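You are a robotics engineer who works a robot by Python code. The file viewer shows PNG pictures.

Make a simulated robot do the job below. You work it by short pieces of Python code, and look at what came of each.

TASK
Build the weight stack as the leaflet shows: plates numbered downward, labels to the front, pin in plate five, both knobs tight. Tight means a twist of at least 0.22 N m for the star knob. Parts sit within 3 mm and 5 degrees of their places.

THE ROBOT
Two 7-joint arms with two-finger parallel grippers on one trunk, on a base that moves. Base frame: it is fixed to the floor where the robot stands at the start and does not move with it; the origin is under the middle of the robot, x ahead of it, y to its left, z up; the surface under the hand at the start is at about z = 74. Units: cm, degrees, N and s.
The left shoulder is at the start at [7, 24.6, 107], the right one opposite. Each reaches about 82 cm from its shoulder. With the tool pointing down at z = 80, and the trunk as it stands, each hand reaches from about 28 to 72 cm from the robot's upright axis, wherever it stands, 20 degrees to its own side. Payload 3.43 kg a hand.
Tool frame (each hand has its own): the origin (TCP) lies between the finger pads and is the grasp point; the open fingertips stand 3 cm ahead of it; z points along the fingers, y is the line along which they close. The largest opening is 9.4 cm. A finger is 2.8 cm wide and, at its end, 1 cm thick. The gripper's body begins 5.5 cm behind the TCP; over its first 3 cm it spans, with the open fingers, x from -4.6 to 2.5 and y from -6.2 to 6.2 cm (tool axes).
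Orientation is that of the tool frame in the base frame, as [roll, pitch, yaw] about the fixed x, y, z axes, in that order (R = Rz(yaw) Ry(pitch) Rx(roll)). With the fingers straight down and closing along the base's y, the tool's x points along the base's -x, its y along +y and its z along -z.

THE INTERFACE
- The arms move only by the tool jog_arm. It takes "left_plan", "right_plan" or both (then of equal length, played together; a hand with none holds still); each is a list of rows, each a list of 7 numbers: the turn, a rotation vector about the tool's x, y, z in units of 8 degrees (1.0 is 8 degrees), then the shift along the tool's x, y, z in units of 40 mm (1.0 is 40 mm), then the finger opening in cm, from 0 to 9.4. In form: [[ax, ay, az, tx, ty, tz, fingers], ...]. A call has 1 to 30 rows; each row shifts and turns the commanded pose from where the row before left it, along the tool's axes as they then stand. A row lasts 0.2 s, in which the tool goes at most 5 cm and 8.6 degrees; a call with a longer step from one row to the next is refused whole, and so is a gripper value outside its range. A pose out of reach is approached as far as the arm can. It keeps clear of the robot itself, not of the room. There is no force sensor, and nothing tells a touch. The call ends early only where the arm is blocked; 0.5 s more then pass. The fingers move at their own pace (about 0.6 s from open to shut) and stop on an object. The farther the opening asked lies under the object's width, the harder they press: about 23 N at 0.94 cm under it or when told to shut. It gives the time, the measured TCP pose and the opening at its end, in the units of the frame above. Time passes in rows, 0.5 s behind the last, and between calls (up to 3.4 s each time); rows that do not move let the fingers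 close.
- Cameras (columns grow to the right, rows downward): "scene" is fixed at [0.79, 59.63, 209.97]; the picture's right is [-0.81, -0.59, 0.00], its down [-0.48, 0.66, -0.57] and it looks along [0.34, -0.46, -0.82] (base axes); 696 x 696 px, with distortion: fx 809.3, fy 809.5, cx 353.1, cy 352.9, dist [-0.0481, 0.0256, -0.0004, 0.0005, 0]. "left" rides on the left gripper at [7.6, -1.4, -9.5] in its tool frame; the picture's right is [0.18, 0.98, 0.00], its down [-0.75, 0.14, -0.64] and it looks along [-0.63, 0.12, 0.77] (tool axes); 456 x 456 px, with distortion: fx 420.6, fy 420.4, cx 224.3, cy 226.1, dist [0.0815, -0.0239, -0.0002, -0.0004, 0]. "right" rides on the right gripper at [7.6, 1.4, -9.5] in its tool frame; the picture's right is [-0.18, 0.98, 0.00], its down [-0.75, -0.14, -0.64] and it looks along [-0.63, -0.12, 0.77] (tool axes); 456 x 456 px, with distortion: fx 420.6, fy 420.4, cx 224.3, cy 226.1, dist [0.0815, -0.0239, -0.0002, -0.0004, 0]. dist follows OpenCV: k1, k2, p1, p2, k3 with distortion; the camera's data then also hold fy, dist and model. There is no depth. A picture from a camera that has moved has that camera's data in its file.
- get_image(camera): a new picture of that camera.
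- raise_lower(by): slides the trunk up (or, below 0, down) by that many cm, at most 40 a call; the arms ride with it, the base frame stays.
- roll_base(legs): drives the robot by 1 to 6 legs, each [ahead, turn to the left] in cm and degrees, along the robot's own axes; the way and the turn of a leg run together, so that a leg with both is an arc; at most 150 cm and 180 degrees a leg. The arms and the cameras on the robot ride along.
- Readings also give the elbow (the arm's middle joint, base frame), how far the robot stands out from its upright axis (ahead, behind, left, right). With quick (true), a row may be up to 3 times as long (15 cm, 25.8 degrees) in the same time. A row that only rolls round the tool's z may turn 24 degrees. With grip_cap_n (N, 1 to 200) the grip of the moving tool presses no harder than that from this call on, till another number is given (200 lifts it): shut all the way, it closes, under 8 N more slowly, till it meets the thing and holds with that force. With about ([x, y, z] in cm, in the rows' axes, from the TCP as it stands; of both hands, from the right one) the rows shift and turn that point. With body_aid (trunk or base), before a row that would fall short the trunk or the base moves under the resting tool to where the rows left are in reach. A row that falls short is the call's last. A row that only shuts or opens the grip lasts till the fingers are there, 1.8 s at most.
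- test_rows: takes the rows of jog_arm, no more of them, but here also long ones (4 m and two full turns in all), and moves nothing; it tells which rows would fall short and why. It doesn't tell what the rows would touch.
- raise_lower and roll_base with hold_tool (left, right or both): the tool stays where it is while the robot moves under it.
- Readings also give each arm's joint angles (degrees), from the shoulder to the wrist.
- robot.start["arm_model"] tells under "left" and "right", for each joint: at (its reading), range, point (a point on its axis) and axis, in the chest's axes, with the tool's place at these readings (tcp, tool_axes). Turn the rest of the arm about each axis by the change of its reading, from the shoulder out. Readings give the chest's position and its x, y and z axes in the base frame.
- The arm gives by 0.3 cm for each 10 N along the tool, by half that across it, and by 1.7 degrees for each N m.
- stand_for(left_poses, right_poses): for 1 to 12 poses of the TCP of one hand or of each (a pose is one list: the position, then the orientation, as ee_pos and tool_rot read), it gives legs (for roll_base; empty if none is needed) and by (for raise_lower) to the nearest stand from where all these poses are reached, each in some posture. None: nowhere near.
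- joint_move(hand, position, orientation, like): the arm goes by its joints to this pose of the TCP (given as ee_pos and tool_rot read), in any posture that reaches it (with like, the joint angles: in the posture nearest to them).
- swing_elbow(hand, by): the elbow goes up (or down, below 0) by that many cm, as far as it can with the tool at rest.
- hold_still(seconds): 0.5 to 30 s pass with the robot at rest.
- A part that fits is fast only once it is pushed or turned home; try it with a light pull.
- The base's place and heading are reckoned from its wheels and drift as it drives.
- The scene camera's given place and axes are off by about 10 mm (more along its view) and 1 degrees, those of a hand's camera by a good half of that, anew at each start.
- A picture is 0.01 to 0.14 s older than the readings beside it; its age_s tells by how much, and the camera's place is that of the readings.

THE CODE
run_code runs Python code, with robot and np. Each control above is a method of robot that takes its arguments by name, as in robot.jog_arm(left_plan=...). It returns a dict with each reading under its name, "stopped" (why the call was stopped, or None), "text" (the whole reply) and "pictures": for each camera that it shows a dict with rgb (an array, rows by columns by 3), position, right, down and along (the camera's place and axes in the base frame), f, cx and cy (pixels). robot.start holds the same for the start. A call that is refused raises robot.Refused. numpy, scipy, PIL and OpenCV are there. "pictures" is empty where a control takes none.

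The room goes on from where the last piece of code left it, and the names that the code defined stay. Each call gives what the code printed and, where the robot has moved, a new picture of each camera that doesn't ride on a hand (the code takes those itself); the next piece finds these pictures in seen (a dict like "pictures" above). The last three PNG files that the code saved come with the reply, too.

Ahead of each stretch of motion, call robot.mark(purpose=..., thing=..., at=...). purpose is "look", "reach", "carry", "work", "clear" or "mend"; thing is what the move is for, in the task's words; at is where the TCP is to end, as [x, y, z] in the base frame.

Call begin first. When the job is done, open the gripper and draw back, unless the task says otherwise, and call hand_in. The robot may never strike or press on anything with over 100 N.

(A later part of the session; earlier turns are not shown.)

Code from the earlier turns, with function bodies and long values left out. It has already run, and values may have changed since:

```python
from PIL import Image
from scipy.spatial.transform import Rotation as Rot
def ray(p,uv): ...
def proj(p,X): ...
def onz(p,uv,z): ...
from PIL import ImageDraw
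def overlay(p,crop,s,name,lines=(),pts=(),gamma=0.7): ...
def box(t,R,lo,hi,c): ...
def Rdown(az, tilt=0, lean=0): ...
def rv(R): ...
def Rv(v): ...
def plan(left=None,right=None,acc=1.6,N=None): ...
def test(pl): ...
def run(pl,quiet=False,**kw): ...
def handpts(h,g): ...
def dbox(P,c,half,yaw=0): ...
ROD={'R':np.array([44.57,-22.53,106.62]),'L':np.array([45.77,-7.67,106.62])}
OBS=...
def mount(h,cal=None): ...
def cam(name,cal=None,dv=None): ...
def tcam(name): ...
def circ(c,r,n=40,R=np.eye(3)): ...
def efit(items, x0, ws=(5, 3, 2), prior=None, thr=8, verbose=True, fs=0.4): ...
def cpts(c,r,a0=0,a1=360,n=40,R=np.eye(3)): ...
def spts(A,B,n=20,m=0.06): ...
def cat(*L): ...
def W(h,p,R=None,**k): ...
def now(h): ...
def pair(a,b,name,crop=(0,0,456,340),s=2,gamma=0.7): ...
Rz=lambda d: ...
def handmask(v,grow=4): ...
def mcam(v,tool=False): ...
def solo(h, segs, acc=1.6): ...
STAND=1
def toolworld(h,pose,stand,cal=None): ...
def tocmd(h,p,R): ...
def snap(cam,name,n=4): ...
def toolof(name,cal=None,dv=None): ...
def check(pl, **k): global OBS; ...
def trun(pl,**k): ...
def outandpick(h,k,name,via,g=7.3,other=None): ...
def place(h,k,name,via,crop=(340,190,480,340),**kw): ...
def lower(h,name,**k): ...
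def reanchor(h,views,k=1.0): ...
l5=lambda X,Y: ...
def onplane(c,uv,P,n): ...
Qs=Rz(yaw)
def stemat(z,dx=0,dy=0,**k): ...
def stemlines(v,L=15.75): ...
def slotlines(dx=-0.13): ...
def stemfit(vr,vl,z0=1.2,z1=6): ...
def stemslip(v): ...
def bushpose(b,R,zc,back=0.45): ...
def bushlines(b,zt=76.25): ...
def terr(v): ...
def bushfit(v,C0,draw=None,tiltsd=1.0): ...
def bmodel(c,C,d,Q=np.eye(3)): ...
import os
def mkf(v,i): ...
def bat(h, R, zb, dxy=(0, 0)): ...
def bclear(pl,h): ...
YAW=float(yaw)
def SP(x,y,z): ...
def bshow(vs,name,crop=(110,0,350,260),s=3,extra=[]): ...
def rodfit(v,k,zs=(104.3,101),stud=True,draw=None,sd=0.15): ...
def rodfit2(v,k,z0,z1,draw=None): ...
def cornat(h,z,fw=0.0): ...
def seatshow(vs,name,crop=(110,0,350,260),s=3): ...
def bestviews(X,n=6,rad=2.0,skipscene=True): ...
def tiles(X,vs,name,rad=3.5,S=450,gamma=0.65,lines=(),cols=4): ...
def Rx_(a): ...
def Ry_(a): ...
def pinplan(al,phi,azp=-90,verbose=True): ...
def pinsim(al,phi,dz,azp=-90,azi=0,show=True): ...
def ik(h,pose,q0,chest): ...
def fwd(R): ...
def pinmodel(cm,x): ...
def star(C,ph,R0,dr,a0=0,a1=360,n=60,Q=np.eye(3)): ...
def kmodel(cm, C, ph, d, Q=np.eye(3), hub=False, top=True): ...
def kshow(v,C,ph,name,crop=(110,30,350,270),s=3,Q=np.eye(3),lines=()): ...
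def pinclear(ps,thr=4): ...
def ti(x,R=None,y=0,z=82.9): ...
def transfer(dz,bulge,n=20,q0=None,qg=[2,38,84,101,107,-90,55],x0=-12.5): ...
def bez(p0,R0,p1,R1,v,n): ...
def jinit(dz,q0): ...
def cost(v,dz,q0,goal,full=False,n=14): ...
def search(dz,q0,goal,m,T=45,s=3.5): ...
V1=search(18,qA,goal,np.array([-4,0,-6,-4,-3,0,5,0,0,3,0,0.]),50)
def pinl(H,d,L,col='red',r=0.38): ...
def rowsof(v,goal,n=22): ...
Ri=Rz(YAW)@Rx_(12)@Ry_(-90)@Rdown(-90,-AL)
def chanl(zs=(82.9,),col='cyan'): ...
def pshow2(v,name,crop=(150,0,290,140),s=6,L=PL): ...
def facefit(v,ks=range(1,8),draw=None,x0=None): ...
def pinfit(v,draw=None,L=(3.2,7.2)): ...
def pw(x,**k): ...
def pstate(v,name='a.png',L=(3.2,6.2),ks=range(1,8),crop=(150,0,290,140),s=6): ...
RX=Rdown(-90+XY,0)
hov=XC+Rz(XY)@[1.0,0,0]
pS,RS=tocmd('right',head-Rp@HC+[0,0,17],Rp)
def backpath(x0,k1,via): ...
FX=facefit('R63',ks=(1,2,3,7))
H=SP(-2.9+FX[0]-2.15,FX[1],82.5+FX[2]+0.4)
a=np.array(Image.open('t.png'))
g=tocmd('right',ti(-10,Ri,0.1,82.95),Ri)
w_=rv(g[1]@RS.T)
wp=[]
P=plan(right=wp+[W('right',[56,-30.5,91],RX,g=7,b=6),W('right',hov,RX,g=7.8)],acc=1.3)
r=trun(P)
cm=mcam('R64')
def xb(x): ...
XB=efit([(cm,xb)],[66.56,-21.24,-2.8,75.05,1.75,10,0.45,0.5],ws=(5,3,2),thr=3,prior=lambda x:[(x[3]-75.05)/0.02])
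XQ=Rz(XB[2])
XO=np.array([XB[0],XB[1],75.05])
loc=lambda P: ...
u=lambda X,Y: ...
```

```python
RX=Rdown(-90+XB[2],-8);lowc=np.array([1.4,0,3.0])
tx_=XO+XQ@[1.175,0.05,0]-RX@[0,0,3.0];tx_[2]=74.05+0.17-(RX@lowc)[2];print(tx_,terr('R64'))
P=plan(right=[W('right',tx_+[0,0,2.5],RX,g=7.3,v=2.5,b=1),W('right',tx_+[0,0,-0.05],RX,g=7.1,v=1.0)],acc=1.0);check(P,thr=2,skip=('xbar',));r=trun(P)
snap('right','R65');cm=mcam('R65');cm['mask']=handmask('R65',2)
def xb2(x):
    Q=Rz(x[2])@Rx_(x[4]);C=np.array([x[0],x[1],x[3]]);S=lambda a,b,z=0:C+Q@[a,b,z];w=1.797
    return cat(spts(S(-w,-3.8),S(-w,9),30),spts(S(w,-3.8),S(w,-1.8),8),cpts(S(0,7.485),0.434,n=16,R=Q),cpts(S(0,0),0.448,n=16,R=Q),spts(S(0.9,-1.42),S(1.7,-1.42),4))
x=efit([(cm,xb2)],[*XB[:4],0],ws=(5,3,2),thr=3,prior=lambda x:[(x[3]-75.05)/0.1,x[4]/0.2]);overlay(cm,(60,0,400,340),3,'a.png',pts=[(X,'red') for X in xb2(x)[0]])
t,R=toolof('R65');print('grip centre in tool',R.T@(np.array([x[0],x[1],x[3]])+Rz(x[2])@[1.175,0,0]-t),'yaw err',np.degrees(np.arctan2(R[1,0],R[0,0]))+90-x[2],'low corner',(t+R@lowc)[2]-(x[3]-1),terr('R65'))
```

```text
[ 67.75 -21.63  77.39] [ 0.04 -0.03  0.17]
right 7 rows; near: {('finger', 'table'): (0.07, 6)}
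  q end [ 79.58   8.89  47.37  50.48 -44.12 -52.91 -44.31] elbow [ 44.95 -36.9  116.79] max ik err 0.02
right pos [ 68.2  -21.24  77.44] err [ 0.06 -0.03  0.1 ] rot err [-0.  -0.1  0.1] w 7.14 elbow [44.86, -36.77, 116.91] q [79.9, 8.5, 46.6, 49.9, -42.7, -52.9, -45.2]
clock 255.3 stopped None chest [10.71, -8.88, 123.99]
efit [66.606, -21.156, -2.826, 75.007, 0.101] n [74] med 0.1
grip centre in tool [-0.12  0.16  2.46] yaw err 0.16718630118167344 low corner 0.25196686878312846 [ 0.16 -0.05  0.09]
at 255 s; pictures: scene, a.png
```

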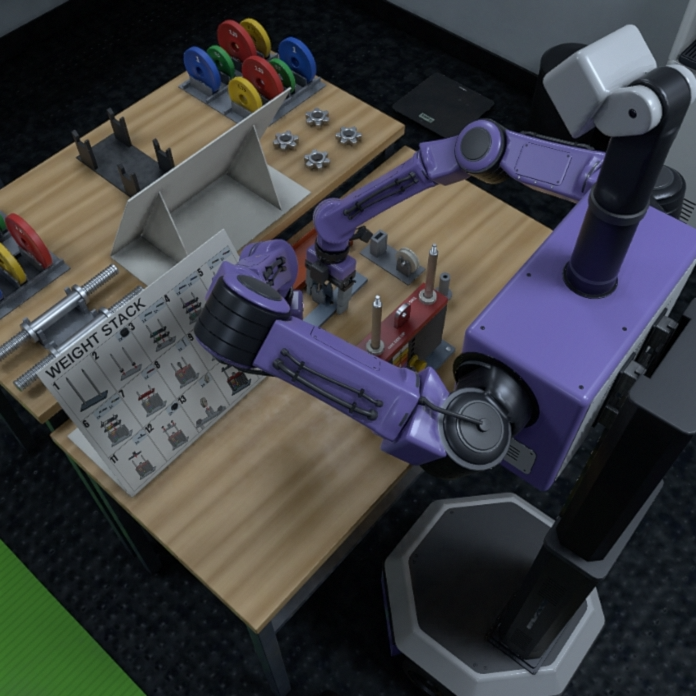

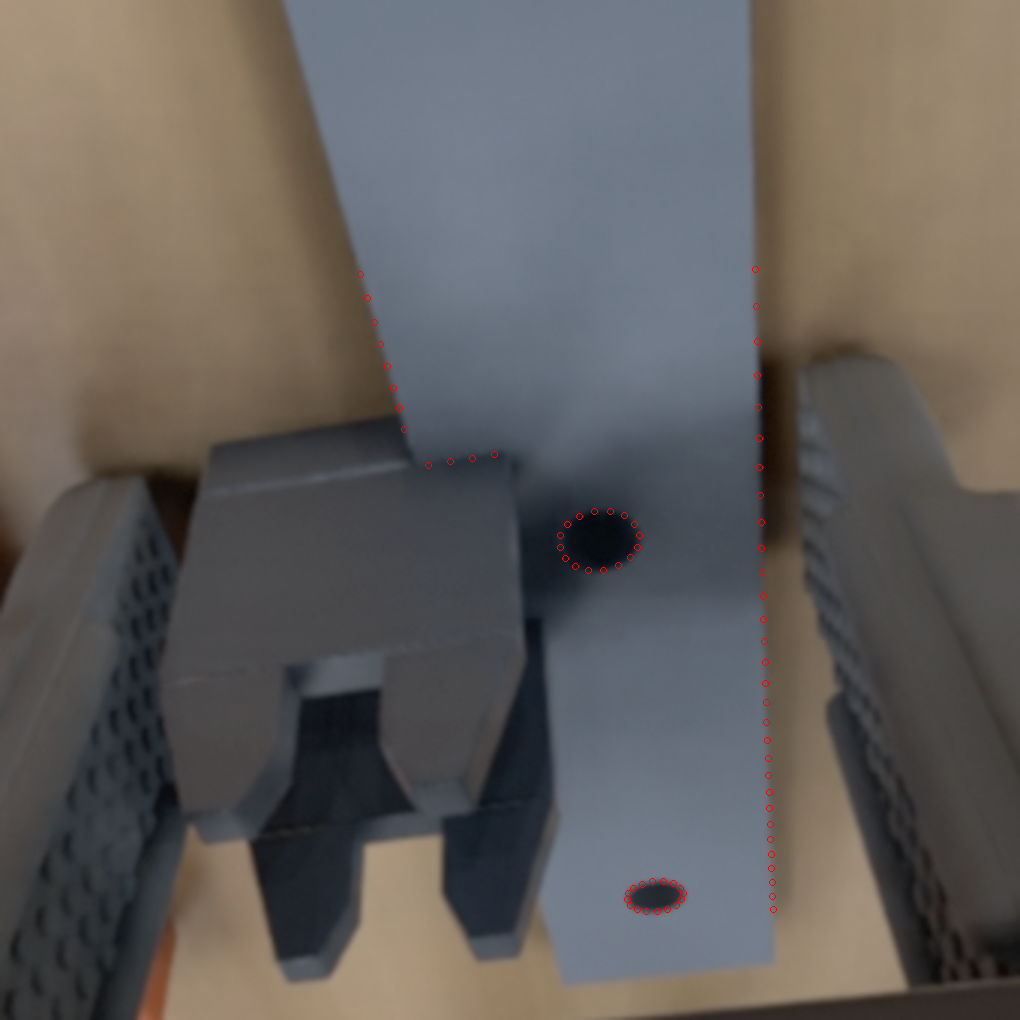

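```python
pr,_=now('right');a=W('right',pr+[-0.14,0,-0.08],RX)
P={'right':[(a['p'],a['R'],g) for g in(6.6,6.1,5.6,4.8,4.8)]};r=run(P)
def xbfit(v,x0,draw=None,zsd=0.1,psd=0.3):
    cm=mcam(v);cm['mask']=handmask(v,2)
    def f(x):
        Q=Rz(x[2])@Rx_(x[4])@Ry_(x[5]);C=np.array([x[0],x[1],x[3]]);S=lambda a,b,z=0:C+Q@[a,b,z];w=1.797
        return cat(spts(S(-w,-5.5),S(-w,-1.8),14),spts(S(-w,4),S(-w,9),14),spts(S(w,-5.5),S(w,-2.2),14),cpts(S(0,7.485),0.434,n=16,R=Q),cpts(S(0,0),0.448,n=16,R=Q),spts(S(-1.5,9.993),S(1.5,9.993),10))
    x0=np.array(x0,float);x=efit([(cm,f)],x0,ws=(5,3,2),thr=3,prior=lambda x:[(x[3]-x0[3])/zsd*0.3,(x[4]-x0[4])/psd*0.3,(x[5]-x0[5])/psd*0.3])
    if draw: overlay(cm,(60,0,400,340),3,draw,pts=[(X,'red') for X in f(x)[0]])
    t,R=toolof(v);return x,(R.T@(np.array([x[0],x[1],x[3]])-t),R.T@Rz(x[2])@Rx_(x[4])@Ry_(x[5]))
snap('right','R66');x,XH=xbfit('R66',[XB[0],XB[1],XB[2],75.05,0,0],'a.png',0.05,0.1);print(XH,terr('R66'))
```

```text
right pos [ 68.01 -21.49  77.33] err [ 0.01 -0.27  0.07] rot err [-0.09  0.2   0.14] w 6.18 elbow [45.03, -37.12, 116.9] q [80.1, 8.8, 46.3, 50.6, -42.8, -52.7, -44.9]
clock 256.7 stopped None chest [10.73, -8.89, 123.98]
efit [66.446, -21.254, -3.229, 75.006, 0.073, -0.008] n [81] med 0.05
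(array([-0.22,  1.3 ,  2.45]), array([[ 0.01, -0.99, -0.14],
       [-1.  , -0.01,  0.  ],
       [-0.  ,  0.14, -0.99]])) [ 0.11 -0.24  0.14]
at 257 s; pictures: scene, a.png
```

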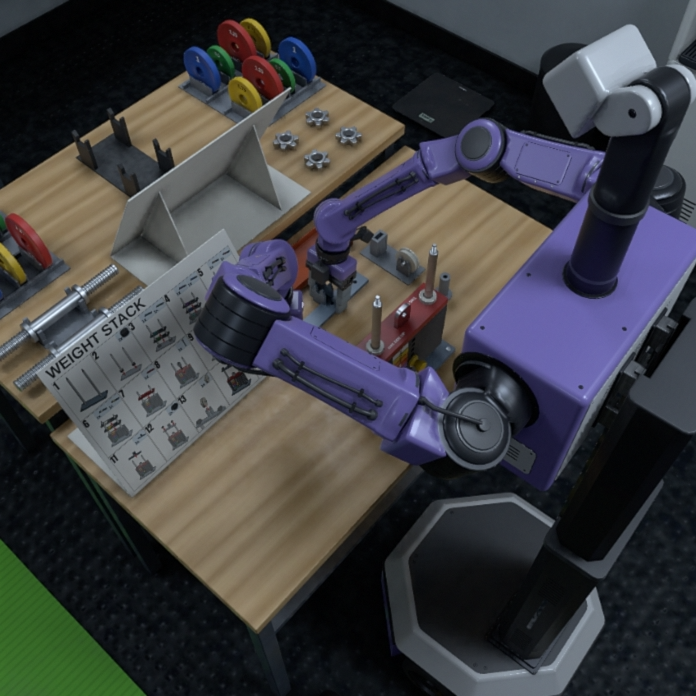

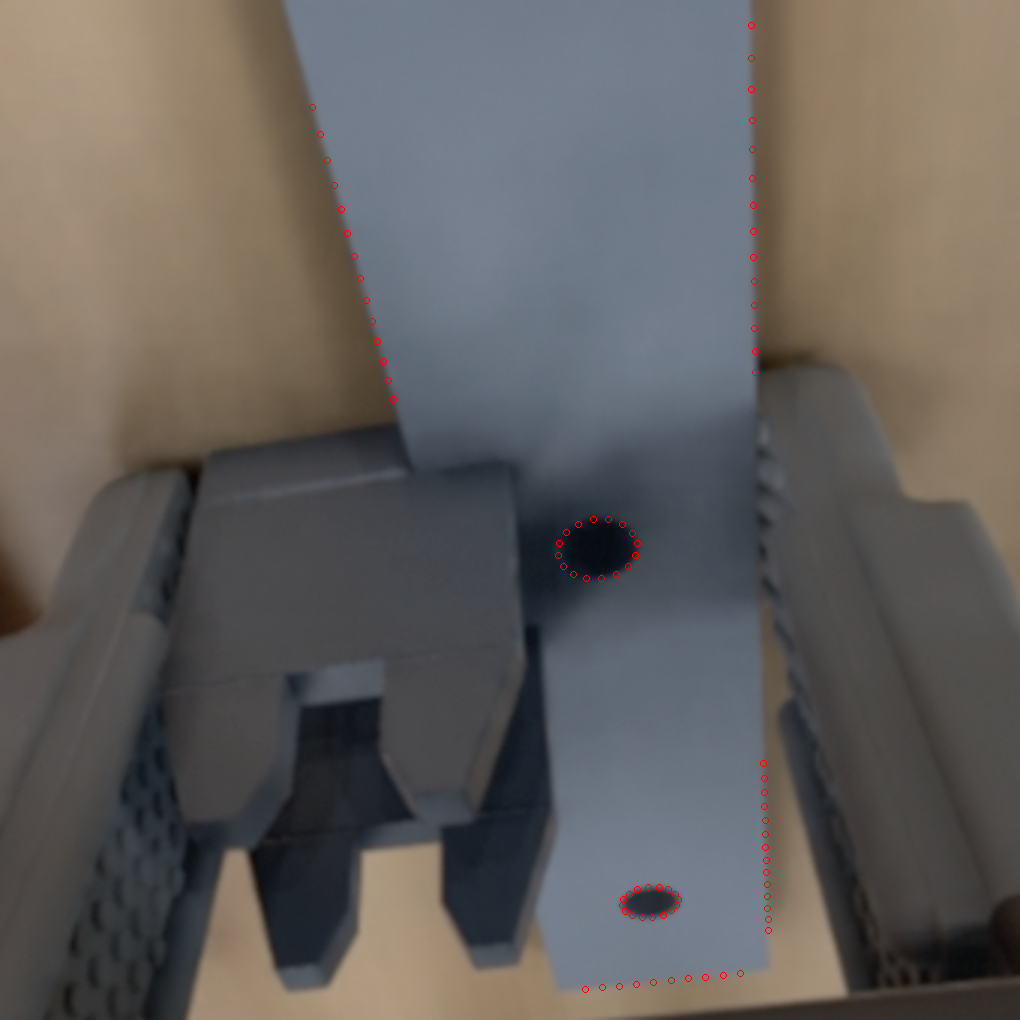

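```python
tl=tcam('L57');m=Image.fromarray(handmask('L57',3).astype(np.uint8));dr=ImageDraw.Draw(m);dr.ellipse([180,108,300,228],fill=0);m=np.array(m)>0
from scipy.ndimage import distance_transform_edt
mm=m.copy();mm[[0,-1]]=0;mm[:,[0,-1]]=0;DTM=distance_transform_edt(mm)
def xtool(zu,dxy=(0,0),yaw=0,pitch=0,roll=0):
    # TCP pose for the bar's underside centre at height zu
    Q=Rz(YAW+yaw)@Rx_(pitch)@Ry_(roll);C=SP(dxy[0],dxy[1],zu+1.0);R=Q@XH[1].T;return C-R@XH[0],R
tX,RXs=xtool(107.2);HPr=np.concatenate(list(handpts('right',6.2).values()))[::3]@RXs.T+tX
HPl=handpts('left',3.3);HPl=np.r_[HPl['finger'][::3],HPl['body'][::5],HPl['wrist'][::4],HPl['cam'][::6]]
from scipy.spatial import cKDTree
tree=cKDTree(np.r_[HPr,np.array([SP(a,b,z) for a in(-1.8,0,1.8) for b in np.arange(-10,10.1,1) for z in(105,108.2)]),np.array([SP(0,7.485,z) for z in range(92,107)])])
POI=np.array([SP(0,7.485,108.2),SP(0,-7.485,108.2),SP(0,7.485,104.5),SP(0,7.485,102),SP(0,7.485,106),SP(0,-7.485,106),SP(-1.8,10,108.2),SP(1.8,10,108.2),SP(0,-7.485,101)])
fin=np.array([*ROD['L'][:2],112]);rng=np.random.default_rng(1);res_=[]
c_,M_=mount('left')
for i in range(60000):
    az=rng.uniform(50,170);tilt=rng.uniform(-55,0);p=fin+rng.uniform([-10,2,-8],[8,16,8]);R=Rdown(az,tilt)
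    Pt=(POI-p)@R;cp=p+R@c_;cl_=Qs.T@(cp-SP(0,0,108.2))
    if cl_[2]<6 or not(-7.5<cl_[0]*29/(cl_[1]+7.5)<1.5): continue
    if ((Pt-c_)@M_[:,2]).min()<3: continue
    uv=proj(tl,Pt)
    if uv.min()<0 or uv.max()>455: continue
    mg=DTM[uv[:,1].astype(int),uv[:,0].astype(int)].min()
    if mg<12: continue
    d=tree.query(HPl@R.T+p)[0].min()
    if d<3: continue
    res_.append((np.linalg.norm(p-fin)+0.15*abs(tilt)+0.03*abs(az-150)-0.2*min(mg,25),az,tilt,*p,mg,d,*cl_))
res_.sort();print(len(res_));print(np.round(res_[:10],1))
```

```text
29
[[  5.9 110.1 -15.   49.3  -3.9 114.5  15.    3.3  -2.5  19.1  13.6]
 [  6.2 119.   -4.6  47.8  -4.1 118.4  14.    4.7  -4.3  16.6  19. ]
 [  7.6 106.6 -14.3  50.9  -1.9 116.3  22.    5.5  -0.5  21.6  15.5]
 [  7.7 109.7 -12.8  49.4  -1.4 118.3  24.    7.5  -2.4  21.4  17.7]
 [  8.1 116.2 -11.3  47.9  -1.8 117.8  14.3   6.8  -4.6  20.1  17.5]
 [  9.2 114.4 -11.2  48.2  -0.9 119.2  17.5   8.1  -4.2  21.1  18.9]
 [  9.4 103.8 -19.3  50.8  -1.2 115.8  18.    5.3  -0.4  23.   14.2]
 [  9.5 104.7  -9.8  51.5  -0.9 116.7  15.3   6.4   0.4  22.1  16.6]
 [ 10.2 105.3 -13.2  49.7  -1.8 119.   13.9   7.6  -1.5  21.5  18.3]
 [ 11.4 115.3 -21.8  47.4   0.7 118.2  16.    8.   -5.8  23.7  16.1]]
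at 257 s; pictures: none, as the robot has not moved
```

```python
OBS['xbar']=lambda P:np.full(len(P),99.0)
pr,Rr=now('right');t1,R1=xtool(108.0,(4.5,0));pL=np.array([50.6,-1.8,116.3]);RLw=Rdown(107,-14)
wr=[W('right',pr+[0,0,3],Rr,v=1.5,b=1.5),W('right',[60,-17.5,t1[2]-2],R1,v=3.8,b=9),W('right',t1,R1,v=3)]
pl_,Rl=now('left');wl=[W('left',pl_+[-2,0,14],RLw,b=6,v=3),W('left',pL,RLw,v=3)]
P=plan(left=wl,right=wr,acc=0.9);check(P,thr=4)
def xclear(ps):
    B=np.array([[a,b,z] for a in(-1.8,1.8) for b in np.arange(-10,10.1,1) for z in(-1,0)]);best={}
    for i,(p,R,g) in enumerate(ps):
        p,R=toolworld('right',(p,R),STAND);Pw=p+(XH[0]+B@XH[1].T)@R.T
        for n,f in OBS.items():
            d=f(Pw).min()
            if d<best.get(n,(4,0))[0]:best[n]=(round(float(d),2),i)
    print('  bar near',best)
xclear(P['right'])
def handsgap(P):
    o=[]
    for (p,R,g),(q,Q,h) in zip(P['left'],P['right']):
        A=np.concatenate(list(handpts('left',g).values()))[::3]@R.T+p;B=np.concatenate(list(handpts('right',h).values()))[::3]@Q.T+q;o.append(cKDTree(A).query(B)[0].min())
    print('hands gap',np.round(min(o),1),int(np.argmin(o)))
handsgap(P);test(P)
```

```text
left 16 rows; near: {}
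  q end [144.69  39.83  53.51 123.07 -32.6  -70.49  12.42] elbow [ 34.15  31.76 142.36] max ik err 0.01
right 16 rows; near: {('finger', 'table'): (0.41, 0)}
  q end [140.54  24.96  49.77 116.29 -29.64 -65.45  -7.13] elbow [ 35.4  -44.46 143.78] max ik err 0.01
  bar near {'table': (0.15, 0), 'rodR': (2.58, 15), 'rodL': (2.58, 15)}
hands gap 7.3 15
16 rows: every row is in reach
at 257 s; pictures: scene
```

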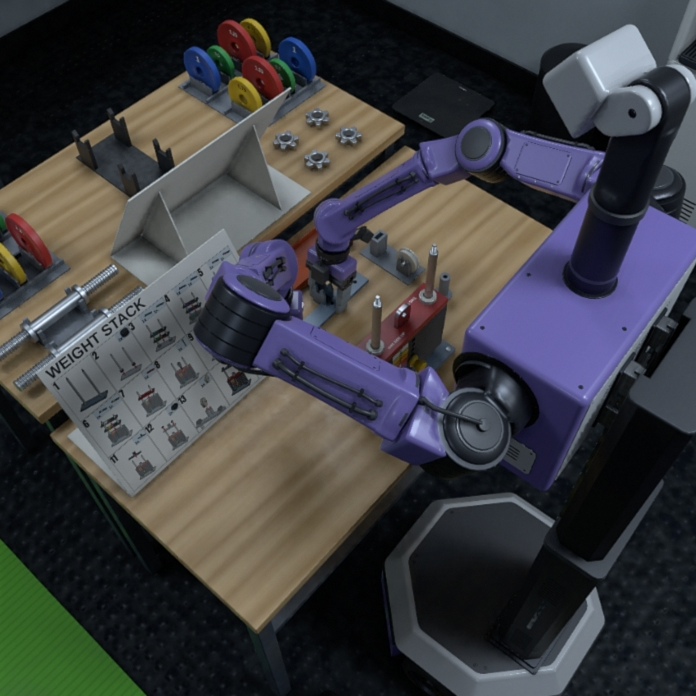

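```python
robot.mark(purpose='carry',thing='crossbar',at=[round(float(v),1) for v in tocmd('right',*xtool(104.8))[0]])
r=run(P);snap('right','R67');snap('left','L67');snap('scene','S67')
def barpose(v):
    t,R=toolof(v);return t+R@XH[0],R@XH[1]
def barlines(C,Q,col='lime'):
    return box(C,Q,(-1.8,-10,-1),(1.8,10,0),col)+[(cpts(C+Q@[0,s*7.485,0],0.44,0,370,24,Q)[0],'red') for s in(-1,0,1)]
def studlines(): return [(circ([*ROD[k][:2],z],r_),'cyan') for k in 'RL' for z,r_ in((106.6,0.28),(106.45,0.4),(104.65,0.8))]
C,Q=barpose('R67');e=Rot.from_matrix(Q).as_euler('ZXY',degrees=True)
x,XH2=xbfit('R67',[C[0],C[1],e[0],C[2],e[1],e[2]],None,0.1,0.5);print(C,e,XH2[0]-XH[0],np.degrees(rv(XH[1].T@XH2[1])),terr('R67'),terr('L67'))
overlay(cam('R67'),(60,0,456,340),3,'a.png',lines=barlines(C,Q)+studlines());overlay(cam('L67'),(0,0,340,340),3,'b.png',lines=barlines(C,Q)+studlines())
overlay(cam('S67'),(330,200,470,330),7,'c.png',lines=barlines(C,Q)+studlines())
```

```text
left pos [ 50.89  -1.3  116.56] err [0.04 0.21 0.26] rot err [ 0.16  0.15 -0.34] w 3.22 elbow [33.97, 31.56, 142.53] q [145.2, 39.9, 53.1, 122.9, -32.0, -70.7, 11.7]
right pos [ 51.31 -15.5  111.5 ] err [-0.04  0.03  0.1 ] rot err [0.04 0.02 0.26] w 4.74 elbow [35.29, -44.88, 143.18] q [139.2, 25.7, 51.3, 116.1, -30.6, -66.9, -5.9]
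clock 260.4 stopped None chest [10.71, -8.88, 124.01]
efit [49.625, -15.088, -4.696, 109.12, -0.784, 0.049] n [42] med 0.4
[ 49.68 -15.1  109.09] [-4.36 -0.    0.05] [-0.01  0.06 -0.03] [-0.78  0.   -0.34] [-0.06  0.08  0.09] [0.02 0.16 0.22]
at 260 s; pictures: scene, a.png, b.png, c.png
```

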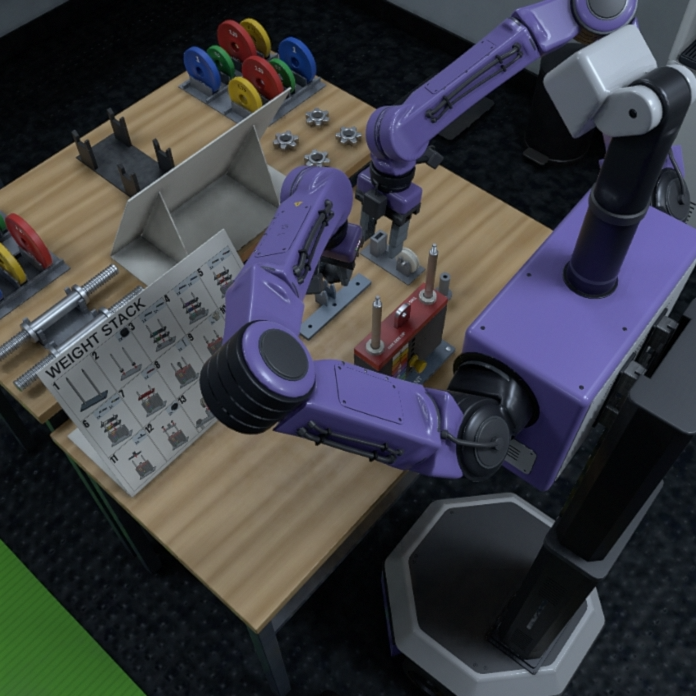

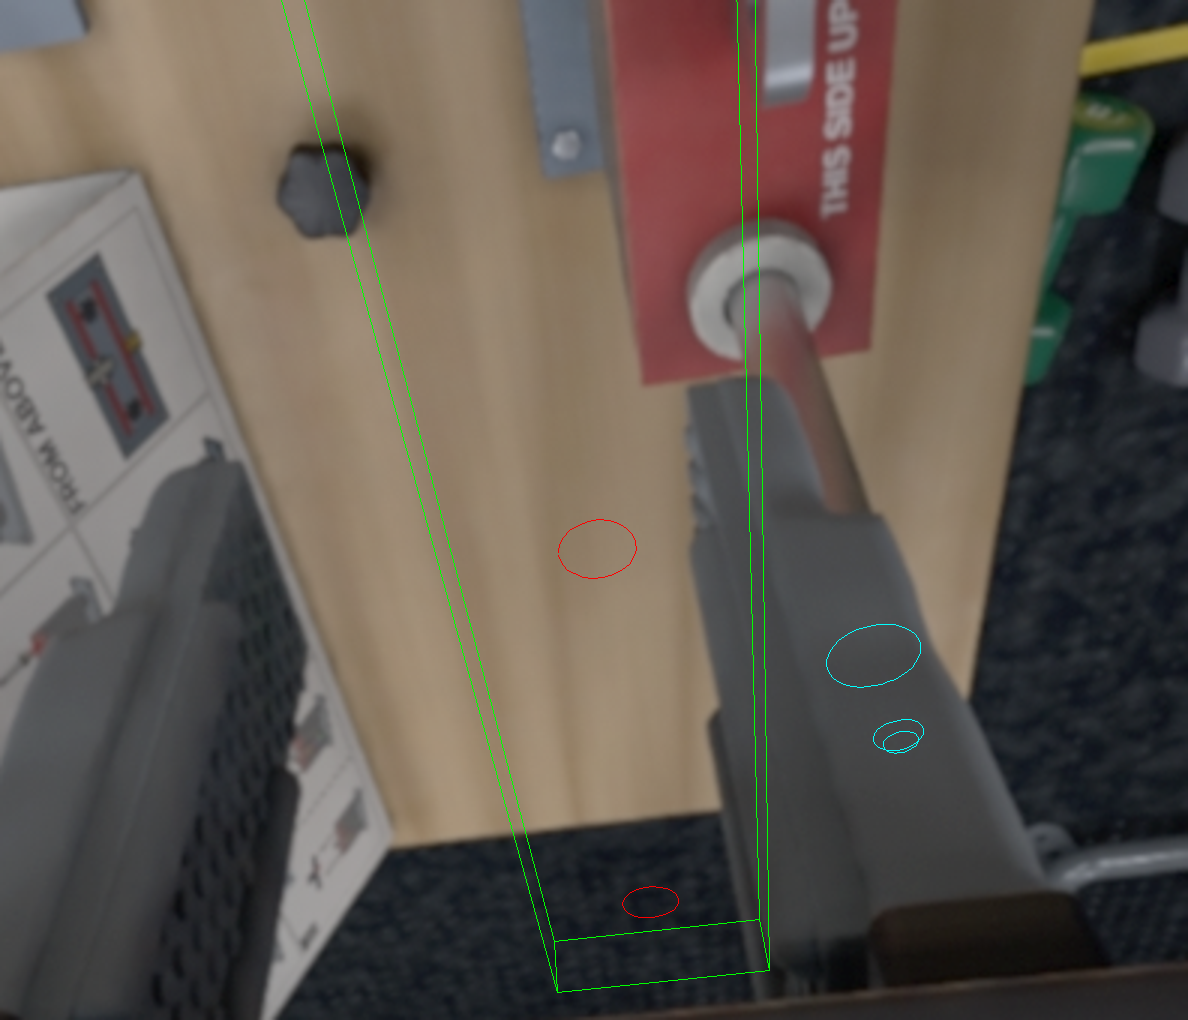

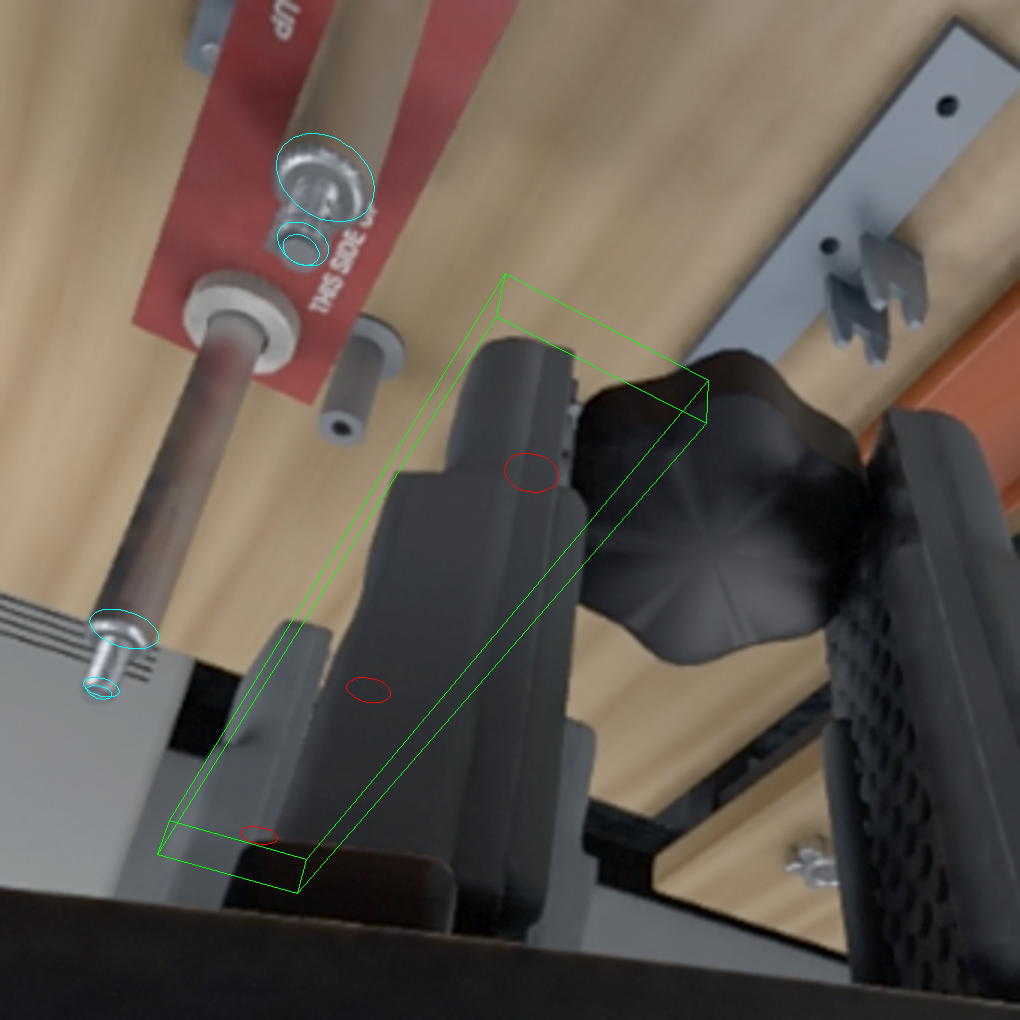

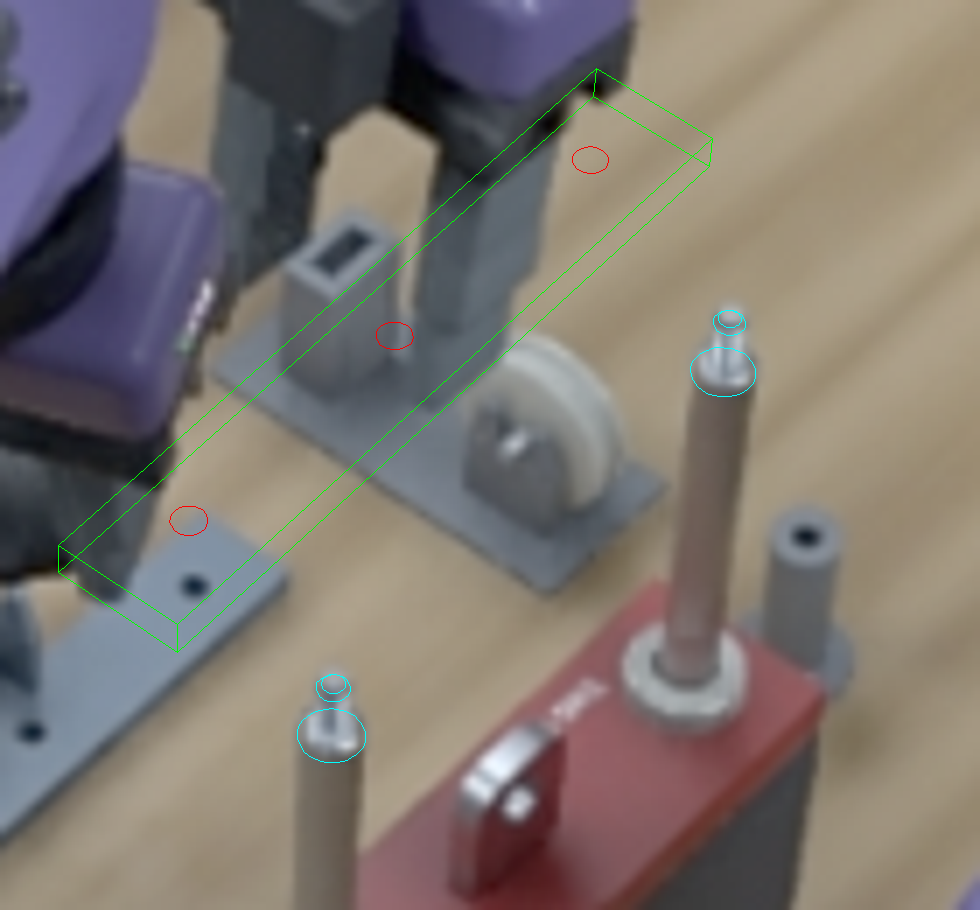

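```python
cm=mcam('L67');cs_=cam('S67')
def xbl(x):
    Q=Rz(x[2]);C=np.array([x[0],x[1],75.05]);S=lambda a,b,z=0:C+Q@[a,b,z];w=1.797
    return cat(spts(S(-w,-4),S(-w,9.8),24),spts(S(w,3),S(w,9.5),10),spts(S(-w,10),S(w,10),8),cpts(S(0,7.485),0.434,n=10),cpts(S(0,0),0.448,n=10))
a=onz(cm,(947/3,105/3),75.05);b=onz(cm,(829/3,245/3),75.05);print(a,b,np.degrees(np.arctan2(-(a-b)[0],(a-b)[1])))
x=efit([(cm,xbl)],[b[0],b[1],np.degrees(np.arctan2(-(a-b)[0],(a-b)[1]))],ws=(3,2),thr=3);XB2=x
ims=[]
for v in('R65','R66'):
    overlay(cam(v),(70,120,250,330),5,'t.png',gamma=0.5);ims.append(np.array(Image.open('t.png')))
Image.fromarray(np.hstack(ims)).save('a.png');os.remove('t.png')
pair(cam('S64'),cam('S67'),'b.png',(295,260,375,340),10,0.8)
cmm=cam('R66');C,Q=barpose('R66');u=lambda X,Y:((X+0.5)/3-0.5+60,(Y+0.5)/3-0.5)
for n,p in dict(tabbot=(208,452),tabtop=(200,500),kink=(163,692),prong=(186,822),kinkF=(522,640),slotL=(288,674),slotR=(383,660),baseF=(512,462),prongF=(478,790)).items():
    o,d=ray(cmm,u(*p));o=Q.T@(o-C);d=Q.T@d;print(n,np.round(o+d*(-1.43-o[1])/d[1],2))
```

```text
[ 66.43 -13.79  75.05] [ 65.82 -21.29  75.05] -4.657839574522341
efit [65.769, -21.282, -4.638] n [62] med 0.05
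tabbot [ 4.19 -1.43 -0.96]
tabtop [ 4.17 -1.43 -0.11]
kink [ 4.15 -1.43  2.69]
prong [ 3.7  -1.43  4.25]
kinkF [ 0.74 -1.43  2.66]
slotL [ 2.95 -1.43  2.68]
slotR [ 2.05 -1.43  2.67]
baseF [ 0.75 -1.43  0.04]
prongF [ 1.18 -1.43  4.31]
at 260 s; pictures: a.png, b.png
```

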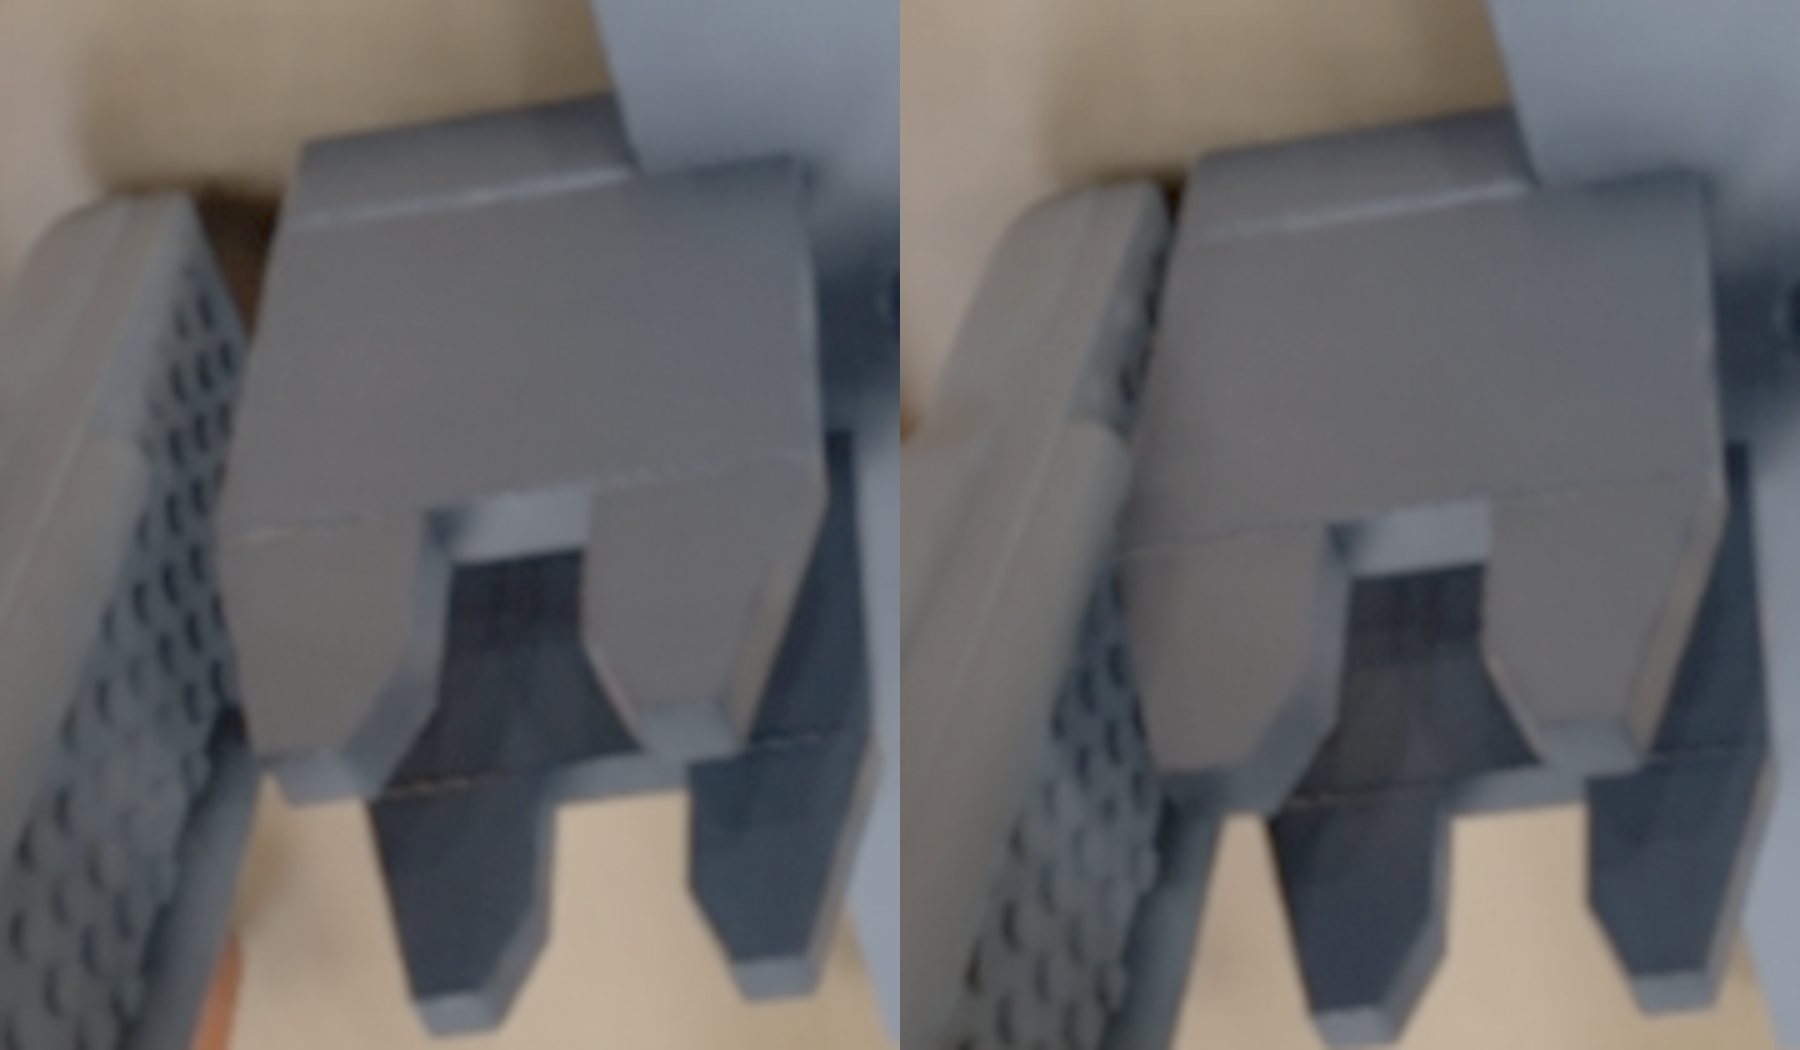

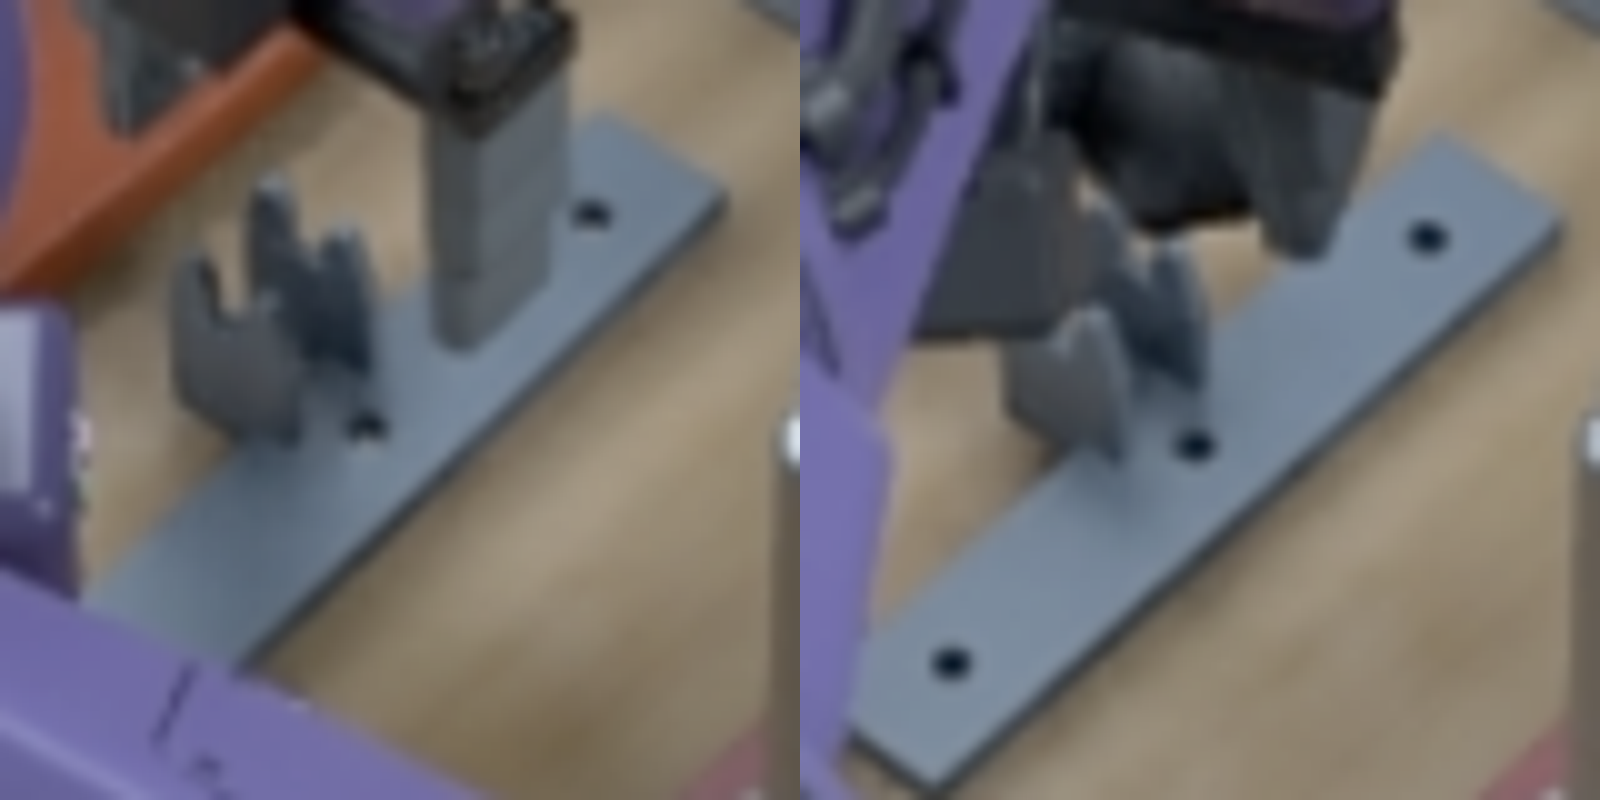

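```python
XQ=Rz(XB2[2]);XO=np.array([XB2[0],XB2[1],75.05]);RX=Rdown(-90+XB2[2],0)
OBS['fork']=lambda P:dbox(P,XO+XQ@[2.46,0,1.65],np.array([1.72,1.45,2.65]),XB2[2])
tx_=XO+XQ@[0,-3.15,0];tx_[2]=74.03+0.12+3.0
robot.mark(purpose='mend',thing='crossbar',at=[round(float(v),1) for v in tocmd('right',tx_,RX)[0]])
P=plan(right=[W('right',tx_+[-2,-0.5,14],RX,g=5.2,b=8),W('right',tx_+[0,-0.3,6.5],RX,g=5.2,b=1.5),W('right',tx_+[0,-0.3,4.6],RX,g=5.2,v=2)],acc=1.3);check(P,thr=3);r=trun(P)
snap('right','R68');cm=mcam('R68');cm['mask']=handmask('R68',2)
def xb3(x):
    Q=Rz(x[2])@Rx_(x[4])@Ry_(x[5]);C=np.array([x[0],x[1],x[3]]);S=lambda a,b,z=0:C+Q@[a,b,z];w=1.797
    return cat(spts(S(-w,-9),S(-w,9),40),spts(S(w,-9),S(w,-2.2),16),cpts(S(0,7.485),0.434,n=12,R=Q),cpts(S(0,-7.485),0.434,n=16,R=Q),cpts(S(0,0),0.448,n=16,R=Q),spts(S(0.8,-1.43),S(1.7,-1.43),4))
def xbfit(v,x0,draw=None,zsd=0.1,psd=0.3,rsd=None,ws=(5,3,2)):
    cm=mcam(v);cm['mask']=handmask(v,2);x0=np.array(x0,float);rsd=rsd or psd
    def f(x):
        X,T=xb3(x);return X,T
    m=cm['mask'].copy();m[:4]=0;m[:,:4]=0;m[:,-4:]=0;cm['mask']=m
    x=efit([(cm,f)],x0,ws=ws,thr=3,prior=lambda x:[(x[3]-x0[3])/zsd*0.3,(x[4]-x0[4])/psd*0.3,(x[5]-x0[5])/rsd*0.3])
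    if draw: overlay(cm,(60,0,400,340),3,draw,pts=[(X,'red') for X in f(x)[0]])
    t,R=toolof(v);return x,(R.T@(np.array([x[0],x[1],x[3]])-t),R.T@Rz(x[2])@Rx_(x[4])@Ry_(x[5]))
x,_=xbfit('R68',[*XB2,75.03,0,0],'a.png',0.05,0.1);print(terr('R68'))
```

```text
right 12 rows; near: {('finger', 'fork'): (0.6, 11)}
  q end [ 92.31  12.86  40.08  68.33 -49.72 -54.03 -29.36] elbow [ 45.5  -39.18 122.92] max ik err 0.01
right pos [ 65.79 -24.46  81.68] err [-0.14 -0.14 -0.08] rot err [-0.2   0.02  0.22] w 5.14 elbow [45.78, -39.43, 123.05] q [93.2, 12.8, 39.2, 69.1, -49.0, -53.7, -29.6]
clock 263.3 stopped None chest [10.68, -8.91, 123.76]
efit [65.904, -21.172, -4.72, 74.988, 0.141, 0.042] n [104] med 0.12
[-0.17 -0.14 -0.05]
at 263 s; pictures: scene, a.png
```

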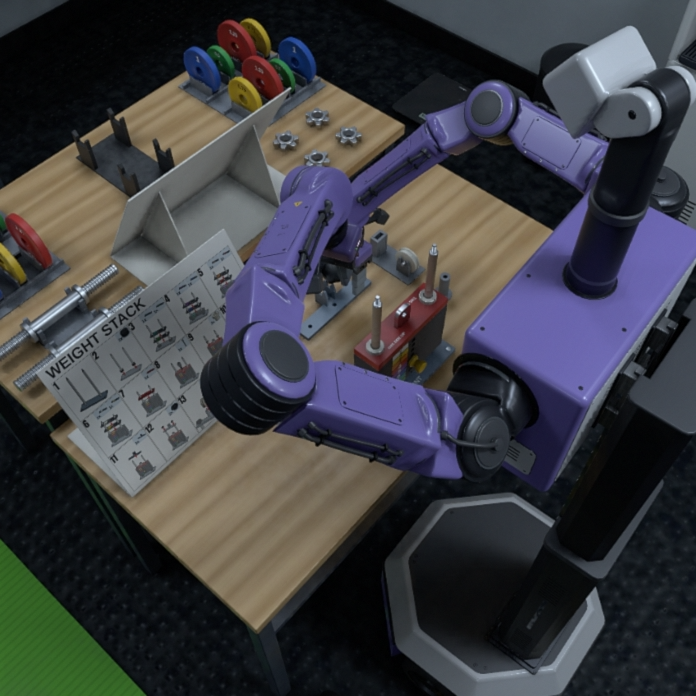

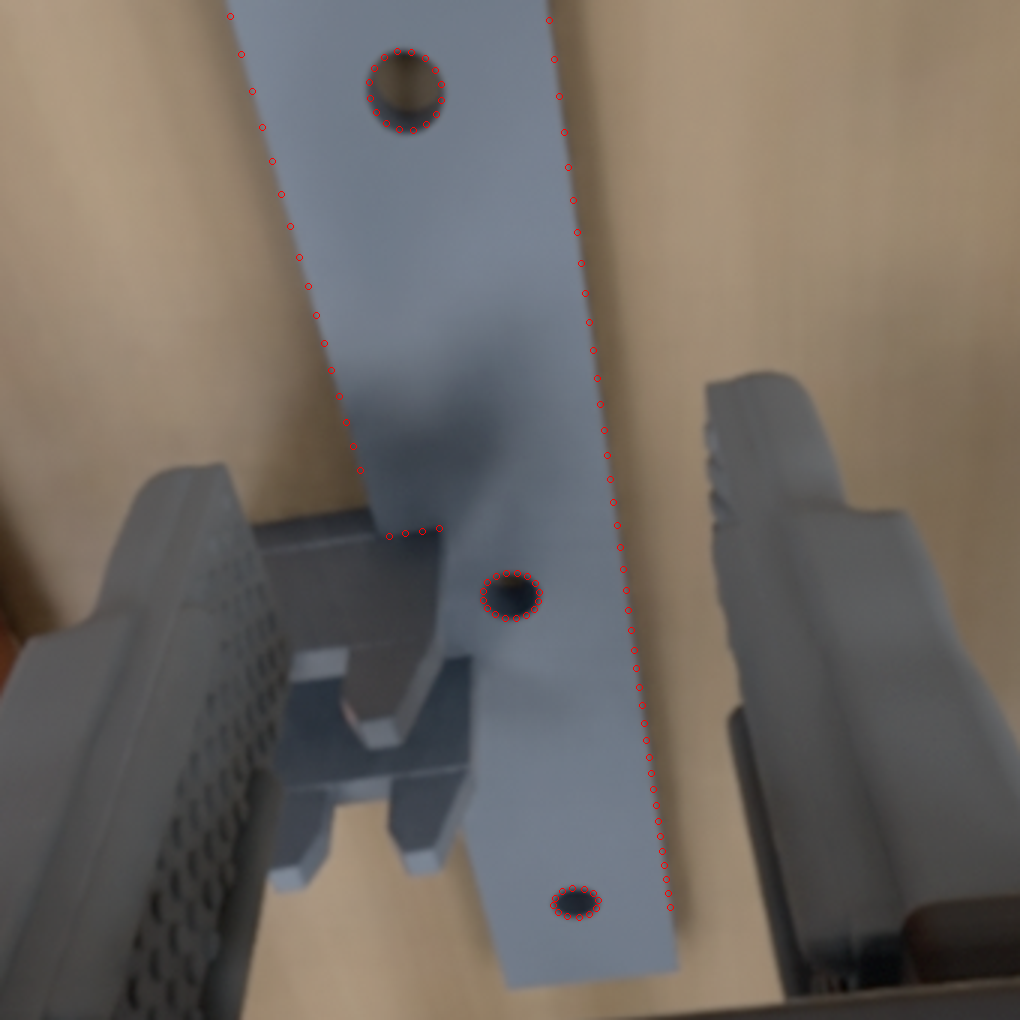

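```python
XB2=x[:3].copy();XQ=Rz(XB2[2]);XO=np.array([XB2[0],XB2[1],74.99]);RX=Rdown(-90+XB2[2]-0.2,0)
tx_=XO+XQ@[0,-3.25,0];tx_[2]=73.99+0.14+3.0
P=plan(right=[W('right',tx_+[0.0,0.05,1.5],RX,g=5.0,v=1.6,b=0.5),W('right',tx_+[0.0,0.1,0],RX,g=4.7,v=0.8)],acc=1.0);r=trun(P)
snap('right','R69');x,XH=xbfit('R69',[*XB2,74.99,0,0],'a.png',0.05,0.1);print(XH[0],np.degrees(np.arcsin(XH[1][0,0])),terr('R69'))
```

```text
right pos [ 66.11 -24.    77.09] err [ 0.06 -0.09 -0.05] rot err [-0.19  0.12  0.51] w 4.71 elbow [44.98, -37.25, 118.67] q [83.9, 9.3, 41.0, 58.1, -49.8, -53.3, -32.9]
clock 264.8 stopped None chest [10.59, -8.84, 123.97]
efit [65.855, -21.195, -4.694, 75.083, 0.292, 0.02] n [82] med 0.09
[-3.16  0.1   2.02] 0.1816749954030945 [ 0.07 -0.04 -0.01]
at 265 s; pictures: scene, a.png
```

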